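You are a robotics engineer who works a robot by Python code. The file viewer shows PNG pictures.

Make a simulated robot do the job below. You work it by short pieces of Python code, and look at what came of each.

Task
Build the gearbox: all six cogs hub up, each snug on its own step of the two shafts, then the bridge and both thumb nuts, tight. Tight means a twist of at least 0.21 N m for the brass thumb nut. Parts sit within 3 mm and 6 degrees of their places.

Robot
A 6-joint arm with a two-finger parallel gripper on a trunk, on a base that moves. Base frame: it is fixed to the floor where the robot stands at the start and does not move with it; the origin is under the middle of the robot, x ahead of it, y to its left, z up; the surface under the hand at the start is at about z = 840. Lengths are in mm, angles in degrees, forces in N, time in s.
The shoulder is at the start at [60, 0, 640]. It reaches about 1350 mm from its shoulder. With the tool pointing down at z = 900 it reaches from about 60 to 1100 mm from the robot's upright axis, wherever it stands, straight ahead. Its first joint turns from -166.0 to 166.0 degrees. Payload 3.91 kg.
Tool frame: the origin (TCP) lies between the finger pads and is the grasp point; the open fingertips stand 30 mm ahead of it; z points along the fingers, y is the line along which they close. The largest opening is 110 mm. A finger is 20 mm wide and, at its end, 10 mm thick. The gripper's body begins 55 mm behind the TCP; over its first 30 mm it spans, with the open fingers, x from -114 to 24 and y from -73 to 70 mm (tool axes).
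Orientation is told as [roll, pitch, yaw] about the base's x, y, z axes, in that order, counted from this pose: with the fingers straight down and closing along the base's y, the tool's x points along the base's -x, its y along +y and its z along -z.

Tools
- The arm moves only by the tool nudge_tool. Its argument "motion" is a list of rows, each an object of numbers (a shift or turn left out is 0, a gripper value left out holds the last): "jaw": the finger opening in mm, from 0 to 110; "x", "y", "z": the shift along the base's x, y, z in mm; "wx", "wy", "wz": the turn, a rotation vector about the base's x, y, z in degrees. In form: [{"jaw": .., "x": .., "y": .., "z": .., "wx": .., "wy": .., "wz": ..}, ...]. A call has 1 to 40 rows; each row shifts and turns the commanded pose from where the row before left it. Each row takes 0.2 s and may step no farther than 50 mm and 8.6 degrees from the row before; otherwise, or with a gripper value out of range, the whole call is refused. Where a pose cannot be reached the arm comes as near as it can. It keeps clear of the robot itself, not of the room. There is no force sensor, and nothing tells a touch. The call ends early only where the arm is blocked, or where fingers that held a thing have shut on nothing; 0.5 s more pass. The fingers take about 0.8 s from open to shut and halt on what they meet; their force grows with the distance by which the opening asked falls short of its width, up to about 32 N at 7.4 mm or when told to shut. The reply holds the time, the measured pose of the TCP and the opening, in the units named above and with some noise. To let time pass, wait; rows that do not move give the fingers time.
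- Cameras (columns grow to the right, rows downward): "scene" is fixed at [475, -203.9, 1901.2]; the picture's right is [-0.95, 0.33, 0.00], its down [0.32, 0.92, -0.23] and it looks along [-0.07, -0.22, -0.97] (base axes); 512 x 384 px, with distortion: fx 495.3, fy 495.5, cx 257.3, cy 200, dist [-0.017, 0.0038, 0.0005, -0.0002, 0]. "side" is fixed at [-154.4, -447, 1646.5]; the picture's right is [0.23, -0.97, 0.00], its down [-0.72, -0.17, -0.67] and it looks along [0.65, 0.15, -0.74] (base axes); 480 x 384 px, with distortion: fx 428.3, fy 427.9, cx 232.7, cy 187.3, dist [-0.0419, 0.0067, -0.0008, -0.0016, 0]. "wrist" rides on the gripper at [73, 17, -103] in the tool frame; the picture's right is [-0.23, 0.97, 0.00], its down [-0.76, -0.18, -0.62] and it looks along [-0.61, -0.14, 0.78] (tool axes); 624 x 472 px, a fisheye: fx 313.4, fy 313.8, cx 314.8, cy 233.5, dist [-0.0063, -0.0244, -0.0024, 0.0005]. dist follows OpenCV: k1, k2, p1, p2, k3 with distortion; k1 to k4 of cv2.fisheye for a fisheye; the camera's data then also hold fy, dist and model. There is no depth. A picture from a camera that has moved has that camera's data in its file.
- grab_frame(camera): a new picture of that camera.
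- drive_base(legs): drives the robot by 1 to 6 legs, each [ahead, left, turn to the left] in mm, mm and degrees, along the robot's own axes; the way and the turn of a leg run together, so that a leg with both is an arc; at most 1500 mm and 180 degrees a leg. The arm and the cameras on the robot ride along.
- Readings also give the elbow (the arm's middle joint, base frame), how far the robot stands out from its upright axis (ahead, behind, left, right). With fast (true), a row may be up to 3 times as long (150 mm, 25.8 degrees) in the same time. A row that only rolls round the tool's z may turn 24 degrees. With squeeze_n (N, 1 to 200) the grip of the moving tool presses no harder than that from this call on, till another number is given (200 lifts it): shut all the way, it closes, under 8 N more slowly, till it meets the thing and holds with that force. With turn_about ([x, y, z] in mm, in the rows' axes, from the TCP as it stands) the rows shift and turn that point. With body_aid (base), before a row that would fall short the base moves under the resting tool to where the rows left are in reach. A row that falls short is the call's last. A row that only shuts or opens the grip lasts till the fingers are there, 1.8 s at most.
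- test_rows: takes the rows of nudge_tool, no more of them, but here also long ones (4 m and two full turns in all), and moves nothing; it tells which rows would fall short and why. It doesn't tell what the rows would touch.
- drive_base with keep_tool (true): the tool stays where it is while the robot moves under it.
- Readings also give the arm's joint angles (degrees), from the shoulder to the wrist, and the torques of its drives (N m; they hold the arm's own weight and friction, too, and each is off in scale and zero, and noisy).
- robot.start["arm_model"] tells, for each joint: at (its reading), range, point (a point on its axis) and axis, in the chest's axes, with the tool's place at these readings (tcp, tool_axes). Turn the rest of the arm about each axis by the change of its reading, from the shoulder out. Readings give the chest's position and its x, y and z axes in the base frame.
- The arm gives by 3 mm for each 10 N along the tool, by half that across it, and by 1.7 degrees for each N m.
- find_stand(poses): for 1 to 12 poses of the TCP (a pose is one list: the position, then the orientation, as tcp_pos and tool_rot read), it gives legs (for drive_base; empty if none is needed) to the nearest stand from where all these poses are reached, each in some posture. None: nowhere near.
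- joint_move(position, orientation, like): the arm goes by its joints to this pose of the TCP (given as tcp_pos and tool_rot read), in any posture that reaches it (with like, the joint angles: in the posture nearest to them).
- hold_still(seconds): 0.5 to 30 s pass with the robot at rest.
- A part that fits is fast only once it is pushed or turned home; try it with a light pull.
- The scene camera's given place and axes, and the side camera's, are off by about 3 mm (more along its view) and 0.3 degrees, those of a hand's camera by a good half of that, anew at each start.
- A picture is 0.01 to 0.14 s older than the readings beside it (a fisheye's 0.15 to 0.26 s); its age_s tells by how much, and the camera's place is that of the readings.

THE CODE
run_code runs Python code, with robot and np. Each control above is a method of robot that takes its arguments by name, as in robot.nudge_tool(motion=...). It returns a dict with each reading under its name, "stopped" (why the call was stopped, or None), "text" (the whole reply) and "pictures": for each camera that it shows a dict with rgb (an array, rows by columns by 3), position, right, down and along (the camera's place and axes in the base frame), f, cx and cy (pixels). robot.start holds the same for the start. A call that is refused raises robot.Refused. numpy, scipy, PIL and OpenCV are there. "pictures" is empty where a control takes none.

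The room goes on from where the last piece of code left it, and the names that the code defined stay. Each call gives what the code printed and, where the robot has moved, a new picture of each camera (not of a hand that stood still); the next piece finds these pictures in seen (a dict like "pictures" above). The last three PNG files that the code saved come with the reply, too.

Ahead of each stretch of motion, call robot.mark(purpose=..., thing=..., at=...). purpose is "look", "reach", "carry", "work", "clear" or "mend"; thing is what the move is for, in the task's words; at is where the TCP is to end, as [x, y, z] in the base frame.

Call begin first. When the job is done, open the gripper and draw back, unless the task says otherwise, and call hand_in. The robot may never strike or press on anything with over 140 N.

Request:
begin()

```text
The code runs in /workdir/runs/start0.
time: 0.0
tcp_pos: [549.7, 16.3, 1166.0]
tool_rot: [0.0, 0.1, 0.0]
grip_width: 110.1
joint angles: [-2.1, -8.6, 0.0, 88.7, 0.0, 99.9, 2.1]
joint torques: [-0.4, -21.52, -0.21, -20.94, 0.0, -0.32, -0.38]
elbow: [15.1, 0.3, 1234.1]
robot x, y, heading: [-4.1, -0.9, -0.0]
stands out: [672.0, 305.0, 305.0, 305.0]
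chest position: [60.6, 0.2, 639.1]
chest axes: [[1.0, 0.0, -0.0022], [0.0, 1.0, 0.0], [0.0022, 0.0, 1.0]]
at 0 s; pictures: scene, wrist, side
```

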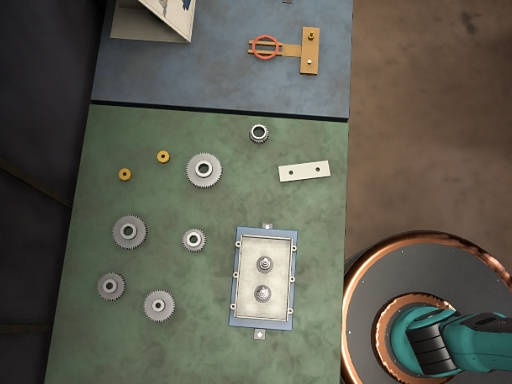

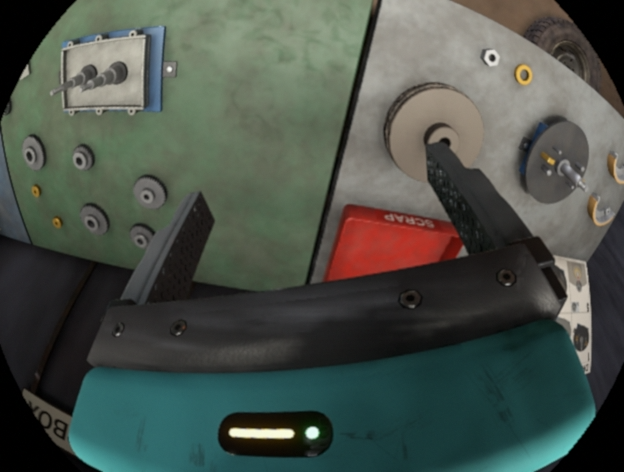

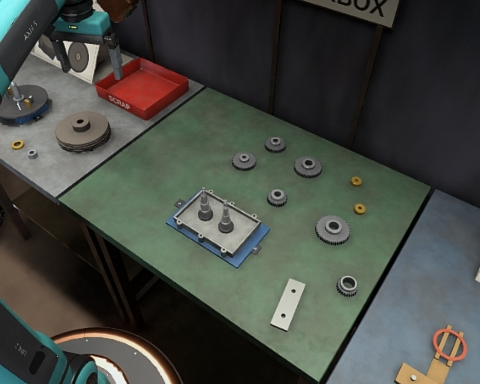

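```python
import cv2, os
from PIL import Image
print(os.getcwd())
s=robot.start
for k,v in s.items():
    if k!='pictures': print(k,v)
for c,p in s['pictures'].items():
    print(c,{k:(v if k!='rgb' else v.shape) for k,v in p.items()})
def crop(p,x0,y0,x1,y1,sc,name):
    im=p['rgb'] if isinstance(p,dict) else p
    c=cv2.resize(im[y0:y1,x0:x1],None,fx=sc,fy=sc,interpolation=cv2.INTER_CUBIC)
    Image.fromarray(c).save(name)
crop(s['pictures']['scene'],80,110,350,350,4,'a.png')
crop(s['pictures']['side'],150,120,390,340,5,'b.png')
crop(s['pictures']['wrist'],0,10,220,260,4,'c.png')
```

```text
/workdir/runs/start0
stopped None
text time: 0.0
tcp_pos: [549.7, 16.3, 1166.0]
tool_rot: [0.0, 0.1, 0.0]
grip_width: 110.1
joint angles: [-2.1, -8.6, 0.0, 88.7, 0.0, 99.9, 2.1]
joint torques: [-0.4, -21.52, -0.21, -20.94, 0.0, -0.32, -0.38]
elbow: [15.1, 0.3, 1234.1]
robot x, y, heading: [-4.1, -0.9, -0.0]
stands out: [672.0, 305.0, 305.0, 305.0]
chest position: [60.6, 0.2, 639.1]
chest axes: [[1.0, 0.0, -0.0022], [0.0, 1.0, 0.0], [0.0022, 0.0, 1.0]]
time 0.0
tcp_pos [549.7, 16.3, 1166.0]
tool_rot [0.0, 0.1, 0.0]
grip_width 110.1
joint angles [-2.1, -8.6, 0.0, 88.7, 0.0, 99.9, 2.1]
joint torques [-0.4, -21.52, -0.21, -20.94, 0.0, -0.32, -0.38]
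elbow [15.1, 0.3, 1234.1]
robot x, y, heading [-4.1, -0.9, -0.0]
stands out [672.0, 305.0, 305.0, 305.0]
chest position [60.6, 0.2, 639.1]
chest axes [[1.0, 0.0, -0.0022], [0.0, 1.0, 0.0], [0.0022, 0.0, 1.0]]
arm_model {'at': [-2.12, -8.62, 0.0, 88.67, -0.01, 99.88, 2.12], 'range': [[-164.0, 164.0], [-84.0, 118.0], [0.0, 0.0], [2.0, 147.0], [-164.0, 164.0], [-115.0, 115.0], [-172.0, 172.0]], 'point': [[-1.1, 0.0, -149.3], [-1.4, 0.0, 0.7], [-28.5, -1.0, 176.4], [-45.9, -1.7, 593.6], [118.3, 4.4, 669.8], [484.4, 18.0, 734.9], [484.7, 18.0, 664.9]], 'axis': [[0.0022, 0.0, -1.0], [-0.0371, 0.9993, 0.0], [0.0, 0.0, 0.0], [-0.0371, 0.9993, 0.0], [0.9839, 0.0365, 0.175], [-0.037, 0.9993, -0.0002], [0.0035, 0.0, -1.0]], 'slides': [False, False, False, False, False, False, False], 'tcp': [485.1, 18.0, 529.9], 'tool_axes': [[-1.0, 0.0, -0.0035], [0.0, 1.0, 0.0], [0.0035, 0.0, -1.0]]}
scene {'position': array([ 475. , -203.9, 1901.2]), 'right': array([-0.9452,  0.3264,  0.    ]), 'down': array([ 0.3177,  0.9201, -0.2291]), 'along': array([-0.0748, -0.2165, -0.9734]), 'f': 495.3, 'cx': 257.3, 'cy': 200.0, 'fy': 495.5, 'dist': array([-0.017 ,  0.0038,  0.0005, -0.0002,  0.    ]), 'model': 'radial', 'age_s': 0.106, 'rgb': (384, 512, 3)}
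wrist {'position': array([ 477.5,   34.6, 1270.1]), 'right': array([ 2.261e-01,  9.741e-01, -9.000e-04]), 'down': array([ 0.7623, -0.1763,  0.6227]), 'along': array([ 0.6064, -0.1415, -0.7824]), 'f': 313.4, 'cx': 314.8, 'cy': 233.5, 'fy': 313.8, 'dist': array([-0.0063, -0.0244, -0.0024,  0.0005]), 'model': 'fisheye', 'age_s': 0.213, 'rgb': (472, 624, 3)}
side {'position': array([-154.4, -447. , 1646.5]), 'right': array([ 0.2258, -0.9742,  0.    ]), 'down': array([-0.7222, -0.1674, -0.6711]), 'along': array([ 0.6538,  0.1516, -0.7414]), 'f': 428.3, 'cx': 232.7, 'cy': 187.3, 'fy': 427.9, 'dist': array([-0.0419,  0.0067, -0.0008, -0.0016,  0.    ]), 'model': 'radial', 'age_s': 0.091, 'rgb': (384, 480, 3)}
at 0 s; pictures: a.png, b.png, c.png
```

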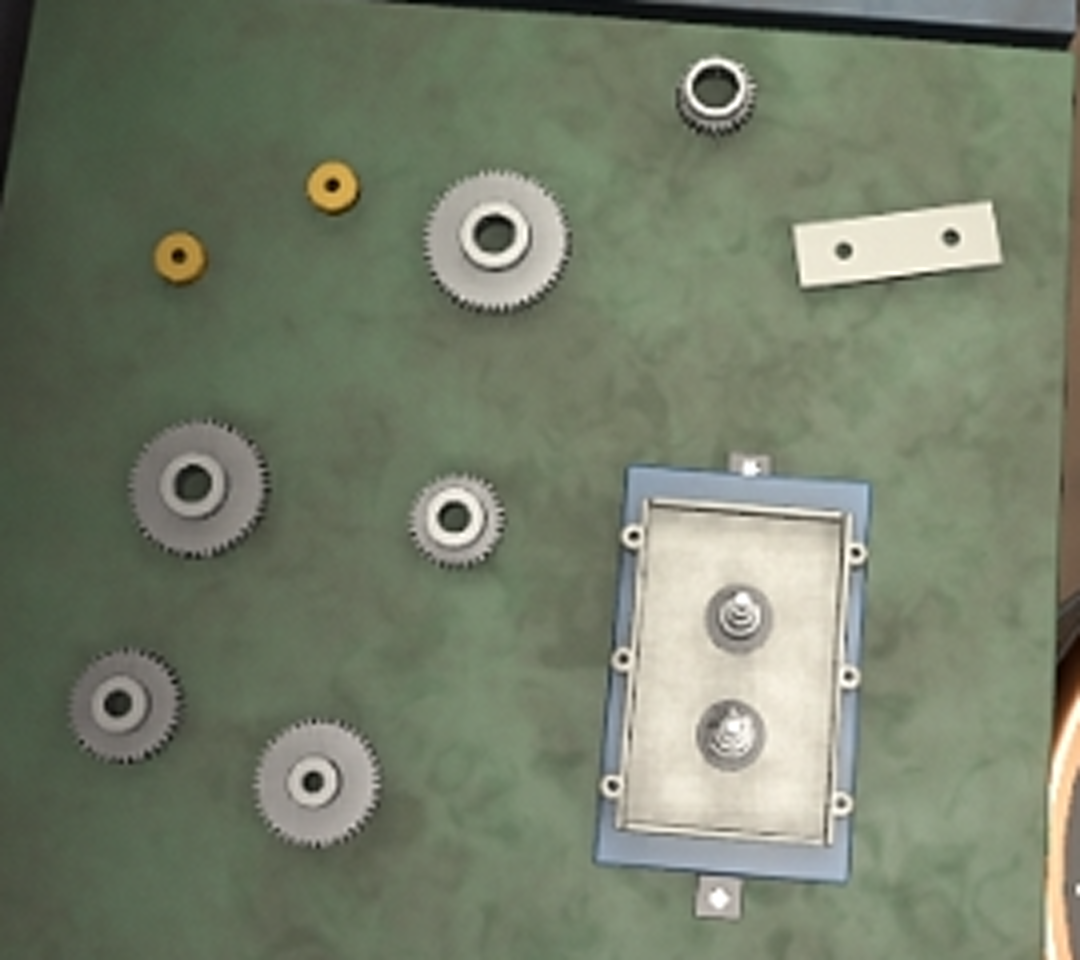

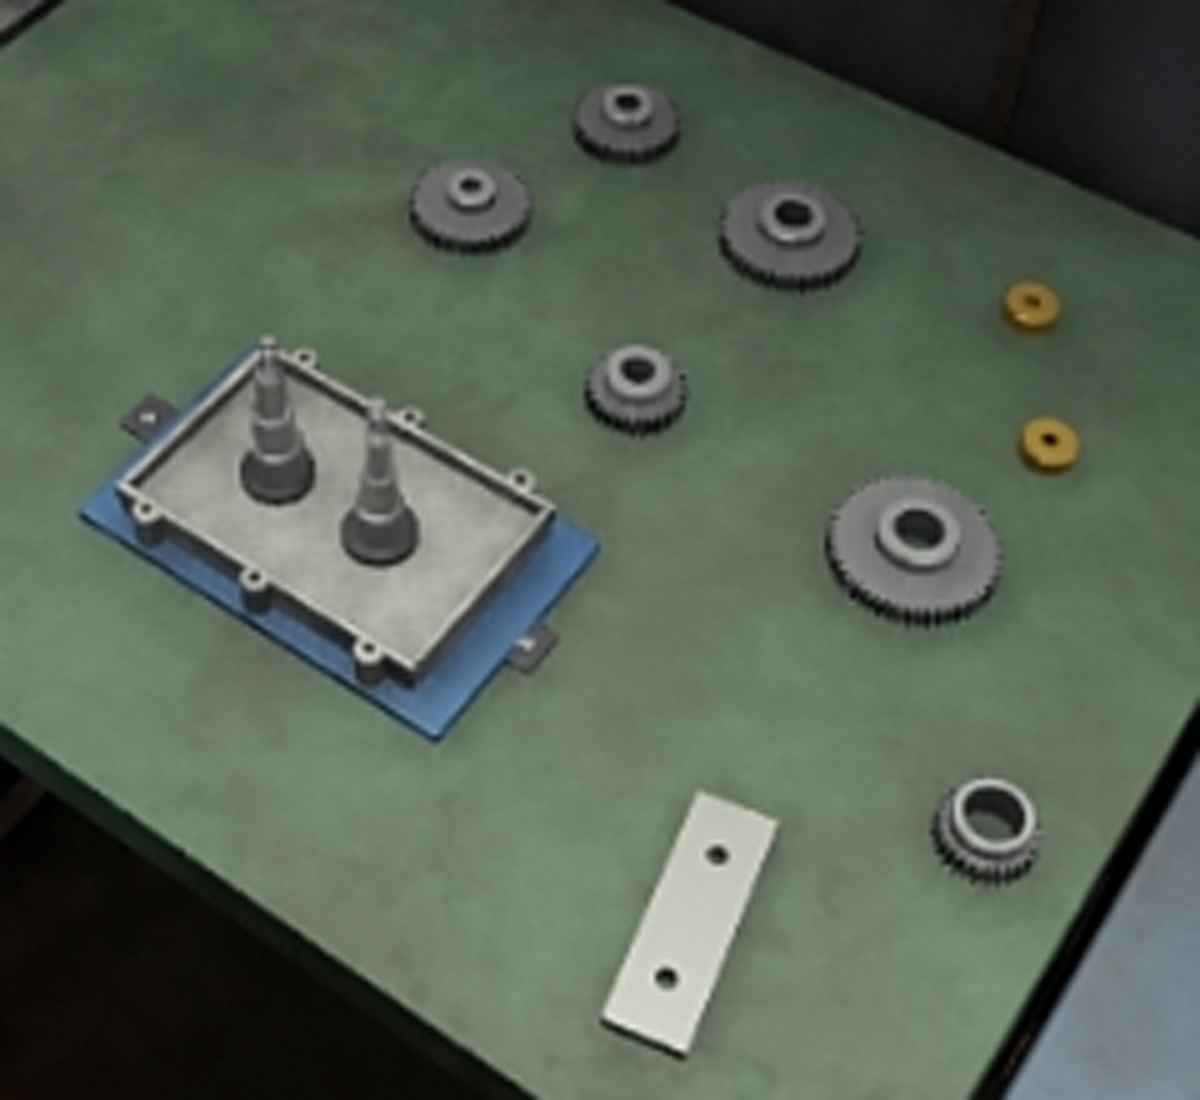

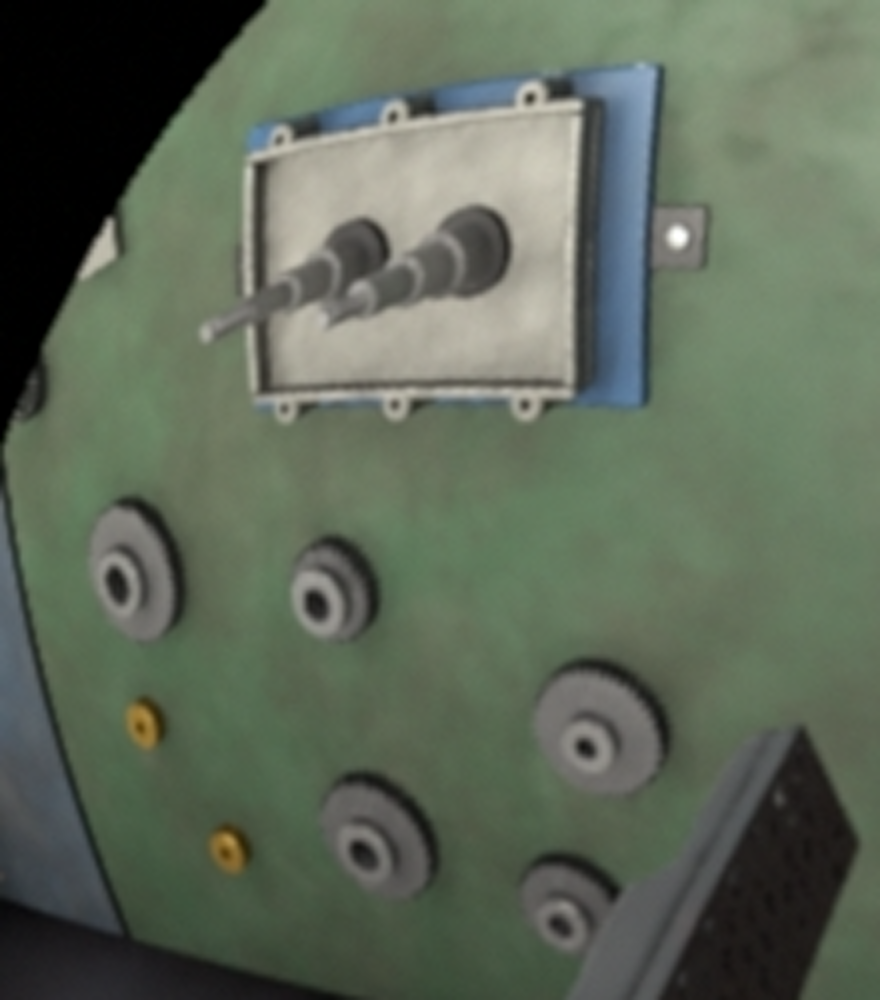

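```python
import time
from scipy.spatial.transform import Rotation as Rot
from scipy.optimize import least_squares
def grab(cam,n=1):
    ims=[];pos=[];rr=[];rs=[]
    for i in range(n):
        r=robot.grab_frame(camera=cam); p=r['pictures'][cam]; ims.append(p['rgb'].astype(np.float32)); pos.append(p['position']); rr.append([p['right'],p['down'],p['along']]); rs.append(r)
    q=dict(p); q['f32']=np.mean(ims,0); q['rgb']=np.clip(q['f32']+.5,0,255).astype(np.uint8)
    q['position']=np.mean(pos,0); M=np.mean(rr,0); U,_,Vt=np.linalg.svd(M); M=U@Vt
    q['right'],q['down'],q['along']=M
    q['r']={k:v for k,v in r.items() if k!='pictures'}
    return q
t=time.time()
S0=grab('scene',8); print(time.time()-t); D0=grab('side',8); W0=grab('wrist',8)
print(S0['r'])
def proj(p,X):
    X=np.atleast_2d(np.asarray(X,float)); R=np.array([p['right'],p['down'],p['along']])
    c=(X-p['position'])@R.T; d=p['dist']
    if p['model']=='fisheye':
        r=np.hypot(c[:,0],c[:,1]); th=np.arctan2(r,c[:,2]); td=th*(1+d[0]*th**2+d[1]*th**4+d[2]*th**6+d[3]*th**8)
        s=td/np.maximum(r,1e-9); x=c[:,0]*s; y=c[:,1]*s
    else:
        a=c[:,0]/c[:,2]; b=c[:,1]/c[:,2]; r2=a*a+b*b; k=1+d[0]*r2+d[1]*r2**2+d[4]*r2**3
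        x=a*k+2*d[2]*a*b+d[3]*(r2+2*a*a); y=b*k+d[2]*(r2+2*b*b)+2*d[3]*a*b
    return np.stack([p['f']*x+p['cx'],p['fy']*y+p['cy']],1)
def ray(p,uv):
    uv=np.atleast_2d(np.asarray(uv,float)); R=np.array([p['right'],p['down'],p['along']]); d=p['dist']
    x=(uv[:,0]-p['cx'])/p['f']; y=(uv[:,1]-p['cy'])/p['fy']
    if p['model']=='fisheye':
        td=np.hypot(x,y); th=td.copy()
        for i in range(30): th=td/(1+d[0]*th**2+d[1]*th**4+d[2]*th**6+d[3]*th**8)
        s=np.sin(th)/np.maximum(td,1e-9); v=np.stack([x*s,y*s,np.cos(th)],1)
    else:
        K=np.array([[p['f'],0,p['cx']],[0,p['fy'],p['cy']],[0,0,1]])
        n=cv2.undistortPoints(uv.reshape(-1,1,2),K,np.array(d)).reshape(-1,2); v=np.c_[n,np.ones(len(n))]
    v=v@R; return v/np.linalg.norm(v,axis=1,keepdims=True)
def onz(p,uv,z):
    v=ray(p,uv); t=(z-p['position'][2])/v[:,2]; return p['position']+v*t[:,None]
def tri(obs):
    A=np.zeros((3,3));b=np.zeros(3)
    for p,uv in obs:
        v=ray(p,uv)[0]; M=np.eye(3)-np.outer(v,v); A+=M; b+=M@p['position']
    X=np.linalg.solve(A,b); return X,[np.round(proj(p,X)[0]-uv,2) for p,uv in obs]
def uncrop(u,v,x0,y0,sc): return np.array([(u+.5)/sc-.5+x0,(v+.5)/sc-.5+y0])
np.set_printoptions(precision=2,suppress=True,linewidth=160)
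a=lambda u,v:uncrop(u,v,80,110,4); b=lambda u,v:uncrop(u,v,150,120,5); c=lambda u,v:uncrop(u,v,0,10,4)
pts={'pin':(a(715,87),b(994,812),None),'big':(a(495,233),b(917,527),c(118,581)),'c3':(a(192,483),b(792,212),c(365,851)),'c4':(a(455,516),b(637,369),c(317,601)),'c5':(a(119,703),b(627,102),c(561,925)),'c6':(a(313,782),b(471,185),c(586,746)),
'n1':(a(332,185),b(1050,440),c(141,726)),'n2':(a(179,256),b(1032,301),c(227,851)),'bh1':(a(844,250),b(717,854),None),'bh2':(a(951,237),b(666,977),None),'sA':(a(742,598),b(377,404),c(207,333)),'sB':(a(733,716),b(267,343),c(326,321)),'bolt':(a(719,898),b(149,416),c(678,237)),'bolt2':(a(750,466),b(528,644),None),'corner':(a(871,483),b(438,738),None)}
for k,(u,v,w) in pts.items():
    print(k,tri([(S0,u),(D0,v)]), tri([(S0,u),(D0,v),(W0,w)]) if w is not None else '')
crop(S0,225,215,305,345,8,'a.png'); crop(D0,165,180,275,270,10,'b.png'); crop(W0,40,20,180,130,8,'c.png')
```

```text
2.4028141498565674
{'stopped': None, 'text': 'taken', 'taken': ''}
pin (array([ 340.04, -583.49,  853.41]), [array([0.55, 0.89]), array([ 1.12, -0.2 ])]) 
big (array([ 482.49, -541.06,  855.14]), [array([0.74, 1.15]), array([ 1.28, -0.27])]) (array([ 477.01, -539.6 ,  864.25]), [array([ 2.89, -0.24]), array([ 1.17, -0.93]), array([1.31, 1.29])])
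c3 (array([ 677.97, -461.23,  854.9 ]), [array([0.78, 1.15]), array([ 1.11, -0.25])]) (array([ 670.21, -461.03,  863.95]), [array([ 3.24, -0.66]), array([ 1.16, -0.71]), array([1.93, 1.69])])
c4 (array([ 550.18, -398.6 ,  854.5 ]), [array([0.75, 1.05]), array([ 1.1 , -0.21])]) (array([ 544.13, -398.82,  864.1 ]), [array([ 2.89, -0.66]), array([ 1.12, -0.98]), array([1.86, 1.25])])
c5 (array([ 745.86, -361.92,  853.43]), [array([0.79, 1.1 ]), array([ 1.  , -0.21])]) (array([ 737.55, -363.16,  864.12]), [array([ 3.01, -1.1 ]), array([ 1.26, -1.11]), array([2.33, 0.82])])
c6 (array([ 661.6 , -290.68,  852.46]), [array([0.67, 0.9 ]), array([ 0.86, -0.14])]) (array([ 653.82, -292.78,  863.67]), [array([ 2.95, -1.46]), array([ 1.11, -1.1 ]), array([2.71, 1.03])])
n1 (array([ 560.64, -602.03,  842.64]), [array([0.64, 1.05]), array([ 1.12, -0.26])]) (array([ 553.9 , -599.89,  853.55]), [array([ 2.92, -0.57]), array([ 1.14, -1.19]), array([1.53, 0.93])])
n2 (array([ 652.8 , -589.85,  843.29]), [array([0.67, 1.07]), array([ 1.07, -0.27])]) (array([ 645.16, -588.12,  853.33]), [array([ 3.04, -0.57]), array([ 1.13, -0.95]), array([1.63, 1.21])])
bh1 (array([ 301.88, -473.25,  841.23]), [array([0.66, 0.92]), array([ 1.2, -0.2])]) 
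bh2 (array([ 242.75, -460.87,  841.03]), [array([0.7 , 0.94]), array([ 1.28, -0.2 ])]) 
sA (array([ 424.6 , -298.46,  944.89]), [array([0.86, 1.08]), array([ 1.22, -0.17])]) (array([ 420.63, -299.63,  953.97]), [array([ 2.7 , -0.71]), array([ 1.26, -1.46]), array([2.13, 0.36])])
sB (array([ 446.53, -245.15,  947.34]), [array([1.5, 1.8]), array([ 1.99, -0.25])]) (array([ 444.11, -246.32,  952.87]), [array([2.55, 0.63]), array([ 2.09, -1.06]), array([1.54, 0.09])])
bolt (array([ 481.63, -166.59,  835.22]), [array([0.75, 0.89]), array([ 0.96, -0.1 ])]) (array([ 476.6 , -170.01,  846.32]), [array([ 2.54, -1.37]), array([ 1.26, -1.25]), array([2.91, 0.59])])
bolt2 (array([ 391.11, -375.76,  836.01]), [array([0.8 , 1.04]), array([ 1.25, -0.2 ])]) 
corner (array([ 332.44, -346.15,  837.67]), [array([0.54, 0.67]), array([ 0.84, -0.12])])
at 0 s; pictures: a.png, b.png, c.png
```

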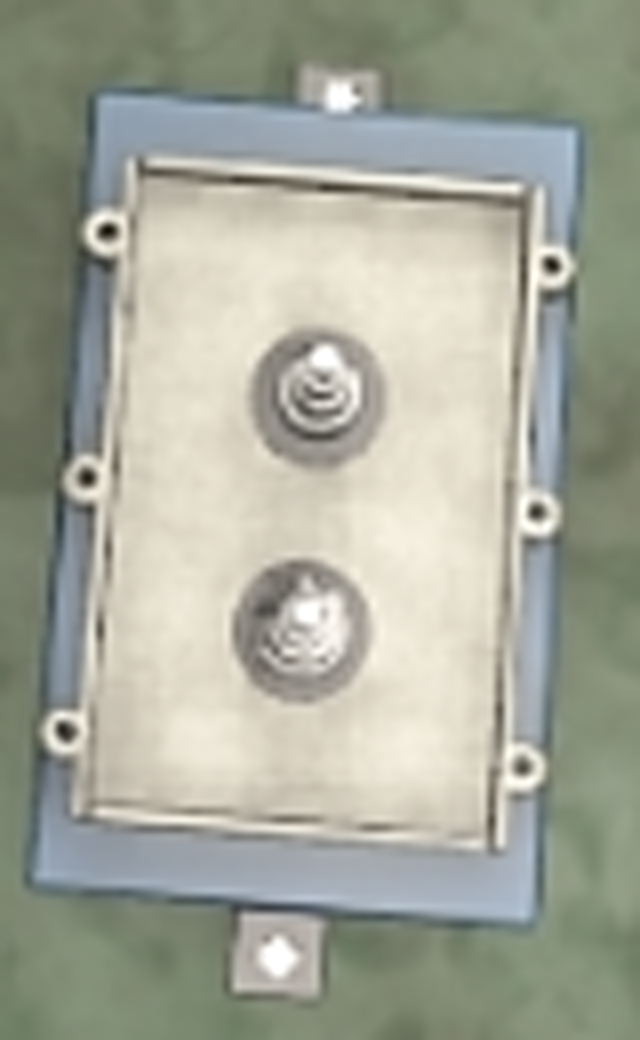

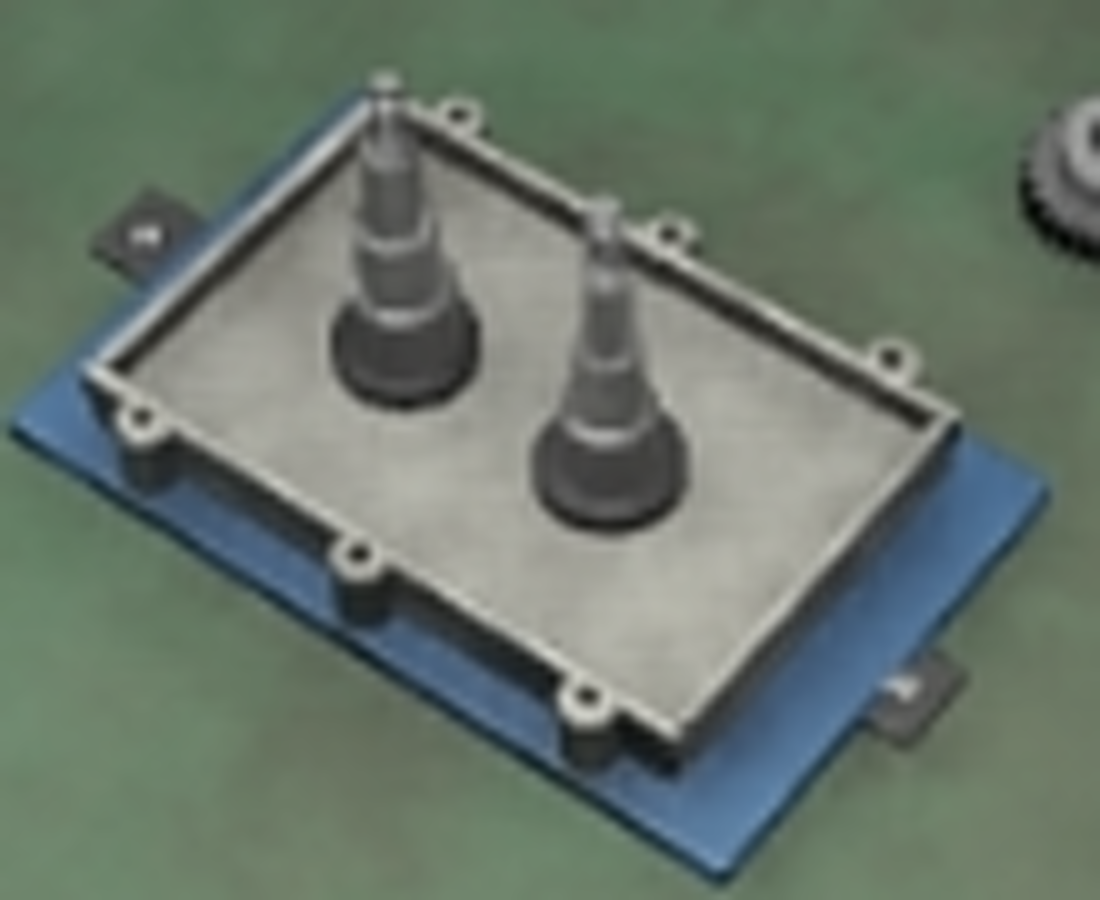

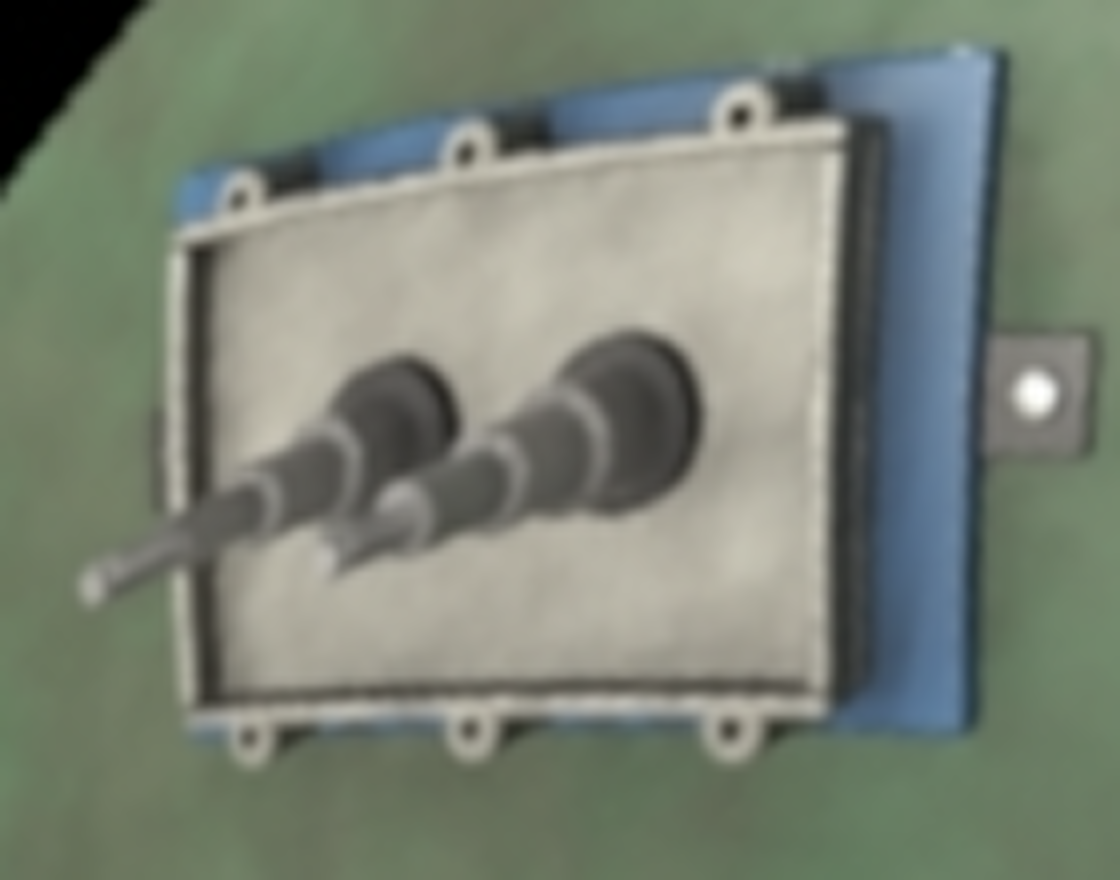

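```python
P=[];A=[]
for i in range(10):
    p=robot.grab_frame(camera='wrist')['pictures']['wrist']; P.append(p['position']); A.append(np.r_[p['right'],p['along']])
print(np.array(P)); print(np.array(A)*1000)
a8=lambda u,v:uncrop(u,v,225,215,8); b10=lambda u,v:uncrop(u,v,165,180,10); c8=lambda u,v:uncrop(u,v,40,20,8)
pts.update({'e1':(a8(108,232),b10(891,358),c8(250,738)),'e2':(a8(87,478),b10(670,233),c8(470,730)),'e3':(a8(65,731),b10(458,115),c8(731,730)),
'e4':(a8(551,265),b10(588,696),c8(239,199)),'e5':(a8(537,512),b10(358,554),c8(466,153)),'e6':(a8(523,767),b10(141,418),c8(741,116))})
pts['sB']=(a8(307,610),b10(386,84),c8(325,560)); pts['sA']=(a8(323,355),b10(601,210),c8(93,588))
def adj(p,x):
    q=dict(p); R=Rot.from_rotvec(np.radians(x[3:6])).as_matrix(); q['position']=p['position']+x[:3]
    for k in('right','down','along'): q[k]=R@p[k]
    return q
names=[k for k in pts if k not in('sB',)]
X0=np.array([tri([(S0,pts[k][0]),(D0,pts[k][1])])[0] for k in names])
def res(x):
    cams=[adj(S0,x[0:6]),adj(D0,x[6:12]),adj(W0,x[12:18])]; X=x[18:].reshape(-1,3); r=[]
    for i,k in enumerate(names):
        for cam,uv in zip(cams,pts[k]):
            if uv is not None: r+=list((proj(cam,X[i])[0]-uv)/0.2)
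    r+=list(x[:18]/np.array([3,3,5,.3,.3,.3,4,3,4,.3,.3,.3,2,2,2,.2,.2,.2]))
    return np.array(r)
o=least_squares(res,np.r_[np.zeros(18),X0.ravel()],loss='soft_l1')
print(o.x[:18].reshape(3,6),np.std(o.fun[:-18])*.2)
for k,X in zip(names,o.x[18:].reshape(-1,3)): print(k,X)
S1=adj(S0,o.x[:6]);D1=adj(D0,o.x[6:12]);W1=adj(W0,o.x[12:18])
print(tri([(D1,pts['sB'][1]),(W1,pts['sB'][2])]))
crop(D0,0,0,200,170,5,'a.png'); crop(W0,0,0,624,472,2,'b.png')
```

```text
[[ 477.5   34.6 1270.1]
 [ 477.5   34.6 1270.1]
 [ 477.5   34.6 1270.1]
 [ 477.5   34.6 1270.1]
 [ 477.5   34.6 1270.1]
 [ 477.5   34.6 1270.1]
 [ 477.5   34.6 1270.1]
 [ 477.5   34.6 1270.1]
 [ 477.5   34.6 1270.1]
 [ 477.5   34.6 1270.1]]
[[ 226.1  974.1   -0.9  606.4 -141.5 -782.4]
 [ 226.1  974.1   -0.9  606.4 -141.5 -782.4]
 [ 226.1  974.1   -0.9  606.4 -141.5 -782.4]
 [ 226.1  974.1   -0.9  606.4 -141.5 -782.4]
 [ 226.1  974.1   -0.9  606.4 -141.5 -782.4]
 [ 226.1  974.1   -0.9  606.4 -141.5 -782.4]
 [ 226.1  974.1   -0.9  606.4 -141.5 -782.4]
 [ 226.1  974.1   -0.9  606.4 -141.5 -782.4]
 [ 226.1  974.1   -0.9  606.4 -141.5 -782.4]
 [ 226.1  974.1   -0.9  606.4 -141.5 -782.4]]
[[-2.71 -0.28 -5.15 -0.13  0.24 -0.22]
 [ 2.6  -3.45  2.14  0.17  0.04 -0.25]
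 [ 0.36  1.37  0.1  -0.08 -0.1   0.04]] 0.12436165612178636
pin [ 334.03 -582.55  865.12]
big [ 474.74 -541.18  865.89]
c3 [ 667.65 -463.3   865.29]
c4 [ 542.02 -400.9   865.47]
c5 [ 734.73 -365.41  866.1 ]
c6 [ 651.41 -294.96  865.88]
n1 [ 551.21 -601.39  855.37]
n2 [ 642.2  -589.88  855.  ]
bh1 [ 296.98 -473.62  853.3 ]
bh2 [ 238.75 -461.18  853.12]
sA [ 419.26 -301.88  955.65]
bolt [ 475.26 -172.1   849.04]
bolt2 [ 385.44 -377.79  848.42]
corner [ 327.73 -348.18  850.18]
e1 [ 457.09 -359.18  874.2 ]
e2 [ 482.49 -300.95  874.12]
e3 [ 507.93 -242.61  873.81]
e4 [ 351.19 -312.99  873.82]
e5 [ 376.56 -254.56  874.14]
e6 [ 402.07 -196.    874.33]
(array([ 443.06, -247.  ,  955.97]), [array([-0.04,  0.04]), array([-0.04,  0.1 ])])
at 0 s; pictures: a.png, b.png
```

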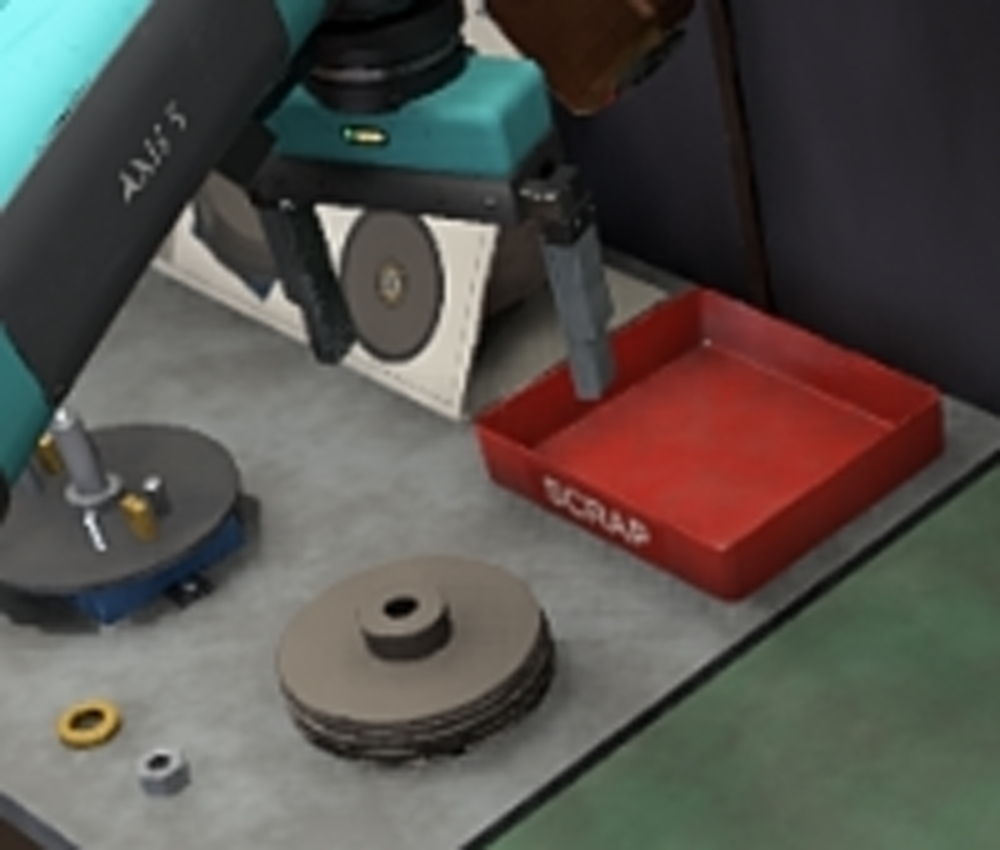

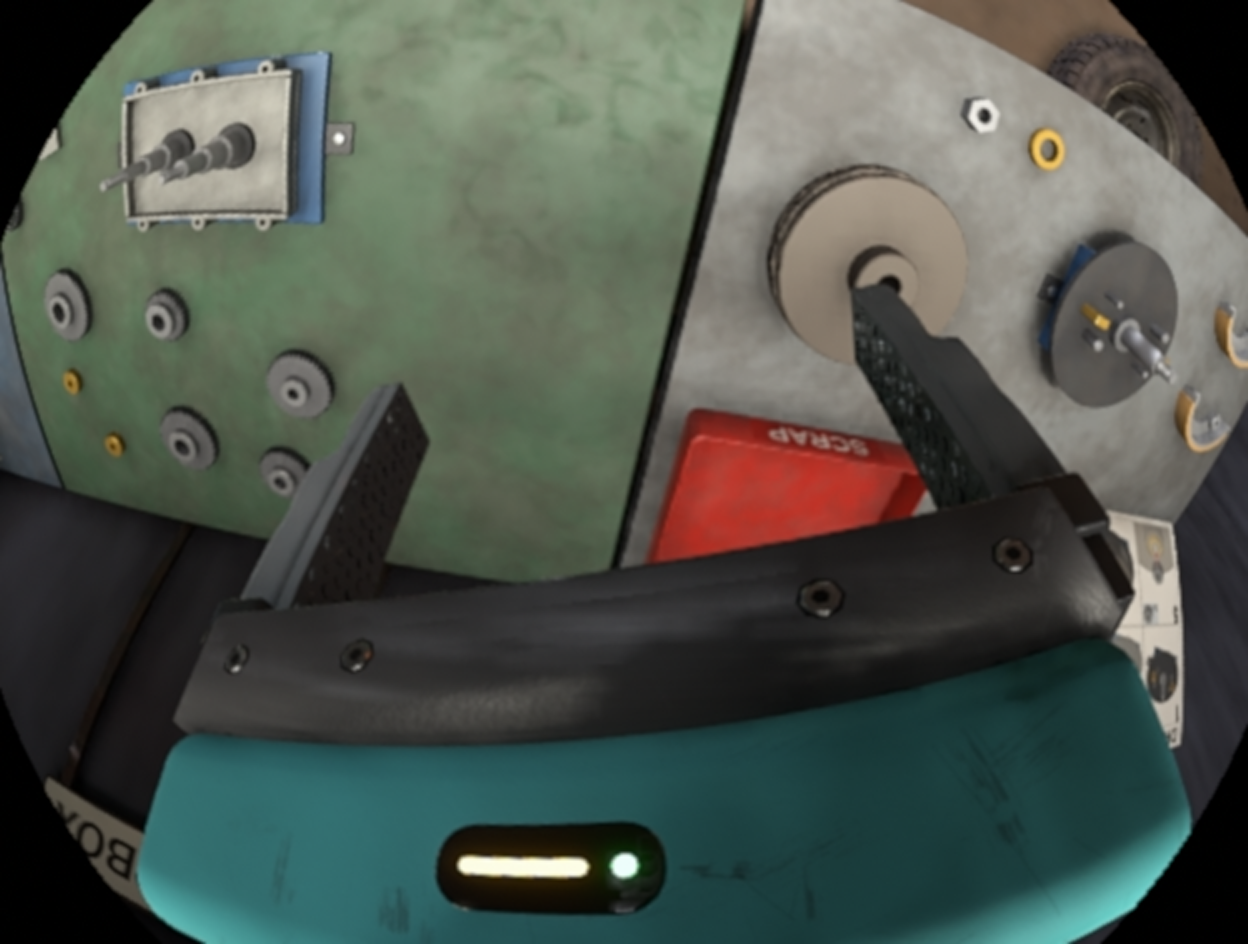

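```python
LOG=[]; VIEWS={}
cmd=np.array([549.7,16.3,1166.0,0.0]) # commanded x,y,z,yaw
R0=np.diag([-1.,1,-1])
def toolR(rpy): return Rot.from_euler('xyz',rpy,degrees=True).as_matrix()@R0
last={k:v for k,v in robot.start.items() if k!='pictures'}
W0['read']=last; W0['cmd']=cmd.copy(); VIEWS['w0']=W0
def show(r):
    print('t',r['time'],'tcp',r['tcp_pos'],'rot',r['tool_rot'],'w',r['grip_width'],'| cmd',cmd,'d',np.array(r['tcp_pos'])-cmd[:3],'\n   q',r['joint angles'],'tq',r['joint torques'],'stop',r['stopped'])
def send(rows,**kw):
    global cmd,last
    r=robot.nudge_tool(motion=rows,**kw)
    for w in rows: cmd=cmd+np.array([w.get('x',0),w.get('y',0),w.get('z',0),w.get('wz',0)])
    last={k:v for k,v in r.items() if k!='pictures'}; LOG.append((cmd.copy(),last)); show(r)
    if r['stopped']: print(r['text'])
    return r
def path_rows(wps,jaw=None,vmax=42,wmax=8.2,jaw0=None,blend=0,nmin=2):
    """smooth rows from cmd through waypoints (x,y,z,yaw); corners rounded by blend mm"""
    P=[cmd.copy()]+[np.array(w,float) for w in wps]; Q=[P[0]]
    for i in range(1,len(P)-1):
        l0=np.linalg.norm((P[i]-P[i-1])[:3]); l1=np.linalg.norm((P[i+1]-P[i])[:3])
        bl=blend[i-1] if hasattr(blend,'__len__') else blend
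        A=P[i]+(P[i-1]-P[i])*min(bl/l0,1 if i==1 else .5); B=P[i]+(P[i+1]-P[i])*min(bl/l1,1 if i==len(P)-2 else .5)
        for t in np.linspace(0,1,12): Q.append((1-t)**2*A+2*t*(1-t)*P[i]+t*t*B)
    Q.append(P[-1]); Q=np.array(Q); d=np.diff(Q,axis=0)
    s=np.r_[0,np.cumsum(np.maximum(np.linalg.norm(d[:,:3],axis=1)/vmax,np.abs(d[:,3])/wmax)+1e-9)]
    n=max(nmin,int(np.ceil(s[-1])))
    while True:
        v=np.minimum(1,np.minimum(np.arange(n)+.8,n-1-np.arange(n)+.6)/2.)
        if v.sum()>=s[-1]: break
        n+=1
    u=np.r_[0,np.cumsum(v)]/v.sum()*s[-1]
    T=np.stack([np.interp(u,s,Q[:,k]) for k in range(4)],1); rows=[]
    j0=last['grip_width'] if jaw0 is None else jaw0
    for i,e in enumerate(np.diff(T,axis=0)):
        w={'x':float(e[0]),'y':float(e[1]),'z':float(e[2]),'wz':float(e[3])}
        if jaw is not None: w['jaw']=float(jaw)
        rows.append(w)
    return rows
def go(*wps,squeeze_n=None,**kw):
    rows=path_rows(wps,**kw)
    return send(rows,**({'squeeze_n':squeeze_n} if squeeze_n else {}))
def look(name,n=6):
    v=grab('wrist',n); v['read']=dict(last); v['cmd']=cmd.copy(); VIEWS[name]=v
    Rt=toolR(last['tool_rot']); print(name,'cam in tool',Rt.T@(v['position']-last['tcp_pos']),1000*Rt.T@v['right'],1000*Rt.T@v['along'])
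    return v
YAW=-113.5
print(robot.test_rows(motion=[{'x':-95,'y':-241,'z':-136,'wz':YAW},{'x':-121,'y':-357,'z':-140},{'x':400,'y':217}])['text'])
robot.mark(purpose='reach',thing='small cog with the widest bore',at=[334,-582.5,887])
r=go([503,-105,1095,-57]); print(r['pictures'].keys()); v=look('w1'); crop(v,0,0,624,472,2,'a.png')
r=go([458,-222,1030,YAW]); v=look('w2'); crop(v,0,0,624,472,2,'b.png')
```

```text
every row is in reach
t 3.0 tcp [503.4, -103.1, 1096.8] rot [0.0, 0.3, -57.1] w 110.1 | cmd [ 503. -105. 1095.  -57.] d [0.4 1.9 1.8] 
   q [13.3, -13.2, 0.0, 100.2, 0.2, 93.2, 43.8] tq [-0.84, -15.67, -0.21, -21.53, -0.07, -0.12, -0.26] stop None
dict_keys([])
w1 cam in tool [  72.76   15.4  -103.02] [-226.6   973.99    1.45] [-607.93 -142.6   781.08]
t 5.3 tcp [458.1, -220.3, 1031.1] rot [0.0, 0.2, -113.6] w 110.1 | cmd [ 458.  -222.  1030.  -113.5] d [0.1 1.7 1.1] 
   q [29.2, -13.8, 0.0, 107.4, 0.3, 86.3, 84.3] tq [-0.8, -14.6, -0.27, -21.78, -0.13, 0.05, -0.35] stop None
w2 cam in tool [  71.19   15.76 -102.95] [-225.65  974.21   -0.02] [-606.79 -140.53  782.34]
at 5 s; pictures: scene, wrist, side, a.png, b.png
```

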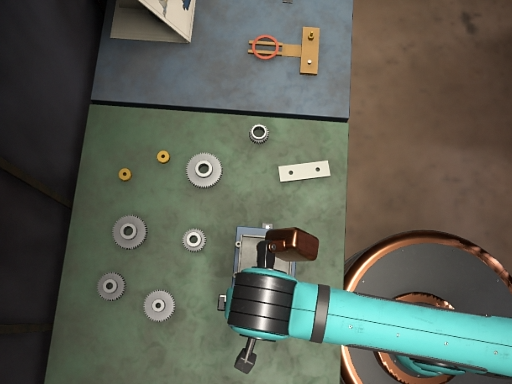

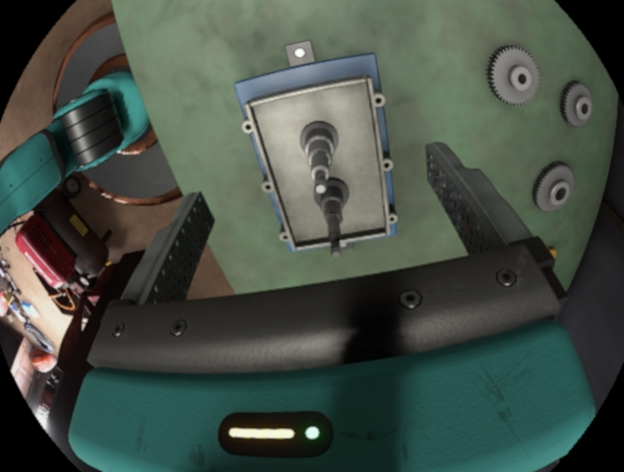

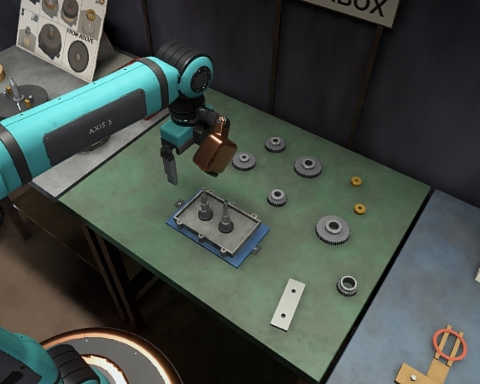

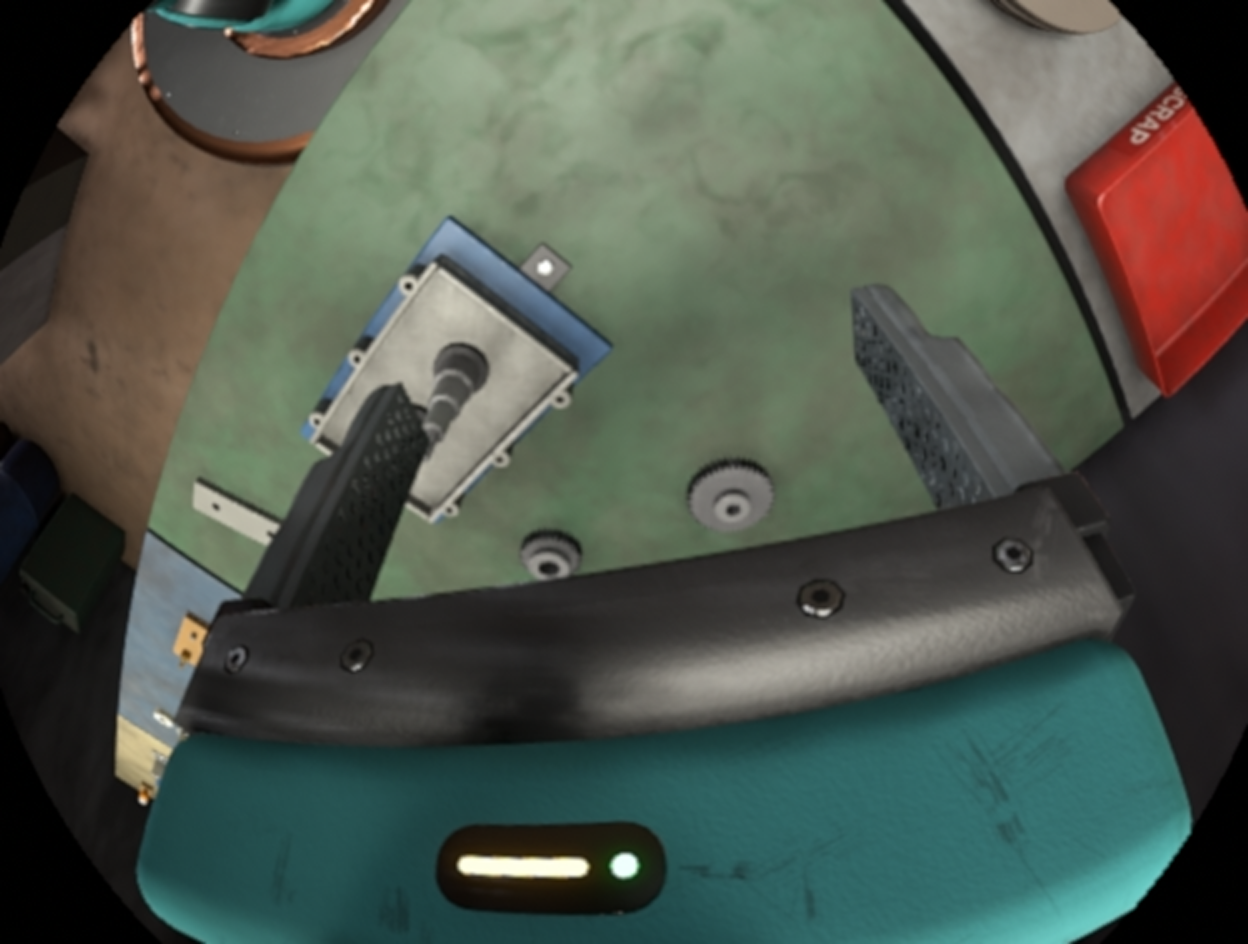

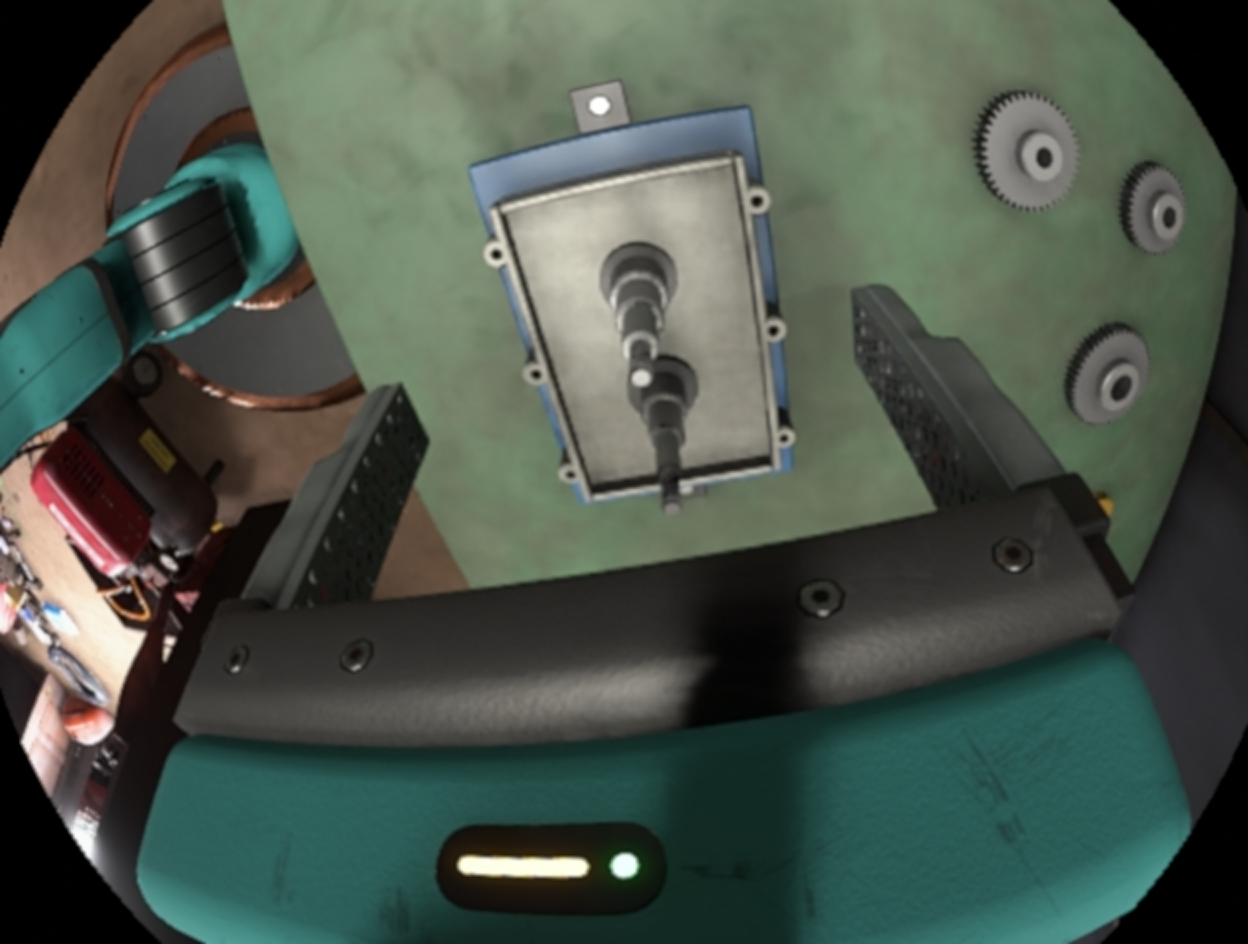

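```python
def vcam(p,X,half,N=900,up=(0,0,1),gain=1.0,gamma=1.0):
    """virtual pinhole view from p's place towards X, covering +-half mm there"""
    X=np.array(X,float); a=X-p['position']; d=np.linalg.norm(a); a/=d; r=np.cross(a,up); r/=np.linalg.norm(r); dn=np.cross(a,r)
    f=N/2/half*d; u,v=np.meshgrid(np.arange(N)-N/2,np.arange(N)-N/2)
    Pw=p['position']+a*100+(u.reshape(-1,1)*r+v.reshape(-1,1)*dn)/f*100
    m=proj(p,Pw).reshape(N,N,2).astype(np.float32); src=p.get('f32',p['rgb'].astype(np.float32))
    im=cv2.remap(src,m[...,0],m[...,1],cv2.INTER_LANCZOS4); im=255*(np.clip(im*gain,0,255)/255)**gamma
    return dict(position=p['position'],right=r,down=dn,along=a,f=f,fy=f,cx=N/2,cy=N/2,dist=np.zeros(5),model='radial',rgb=im.astype(np.uint8))
def rect(p,c,half,sc=10,ang=0):
    n=int(round(2*half*sc))+1; g=(np.arange(n)-(n-1)/2)/sc; u,v=np.meshgrid(g,-g); ca,sa=np.cos(np.radians(ang)),np.sin(np.radians(ang))
    X=np.stack([c[0]+u*ca-v*sa,c[1]+u*sa+v*ca,np.full_like(u,c[2])],-1).reshape(-1,3)
    m=proj(p,X).reshape(n,n,2).astype(np.float32)
    return cv2.remap(p.get('f32',p['rgb'].astype(np.float32)),m[...,0],m[...,1],cv2.INTER_CUBIC)
def save(im,name): Image.fromarray(np.clip(im,0,255).astype(np.uint8)).save(name)
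save(vcam(VIEWS['w2'],[435,-265,905],70,1100,gamma=.8)['rgb'],'a.png')
save(np.hstack([vcam(VIEWS['w1'],[443,-247,905],50,700,gamma=.8)['rgb'],vcam(VIEWS['w0'],[431,-274,905],60,700,gamma=.8)['rgb']]),'b.png')
save(np.hstack([vcam(VIEWS['w2'],[651,-295,860],42,700,gamma=.8)['rgb'],vcam(VIEWS['w1'],[651,-295,860],42,700,gamma=.8)['rgb']]),'c.png')
print(os.cpu_count())
```

```text
2
at 5 s; pictures: a.png, b.png, c.png
```

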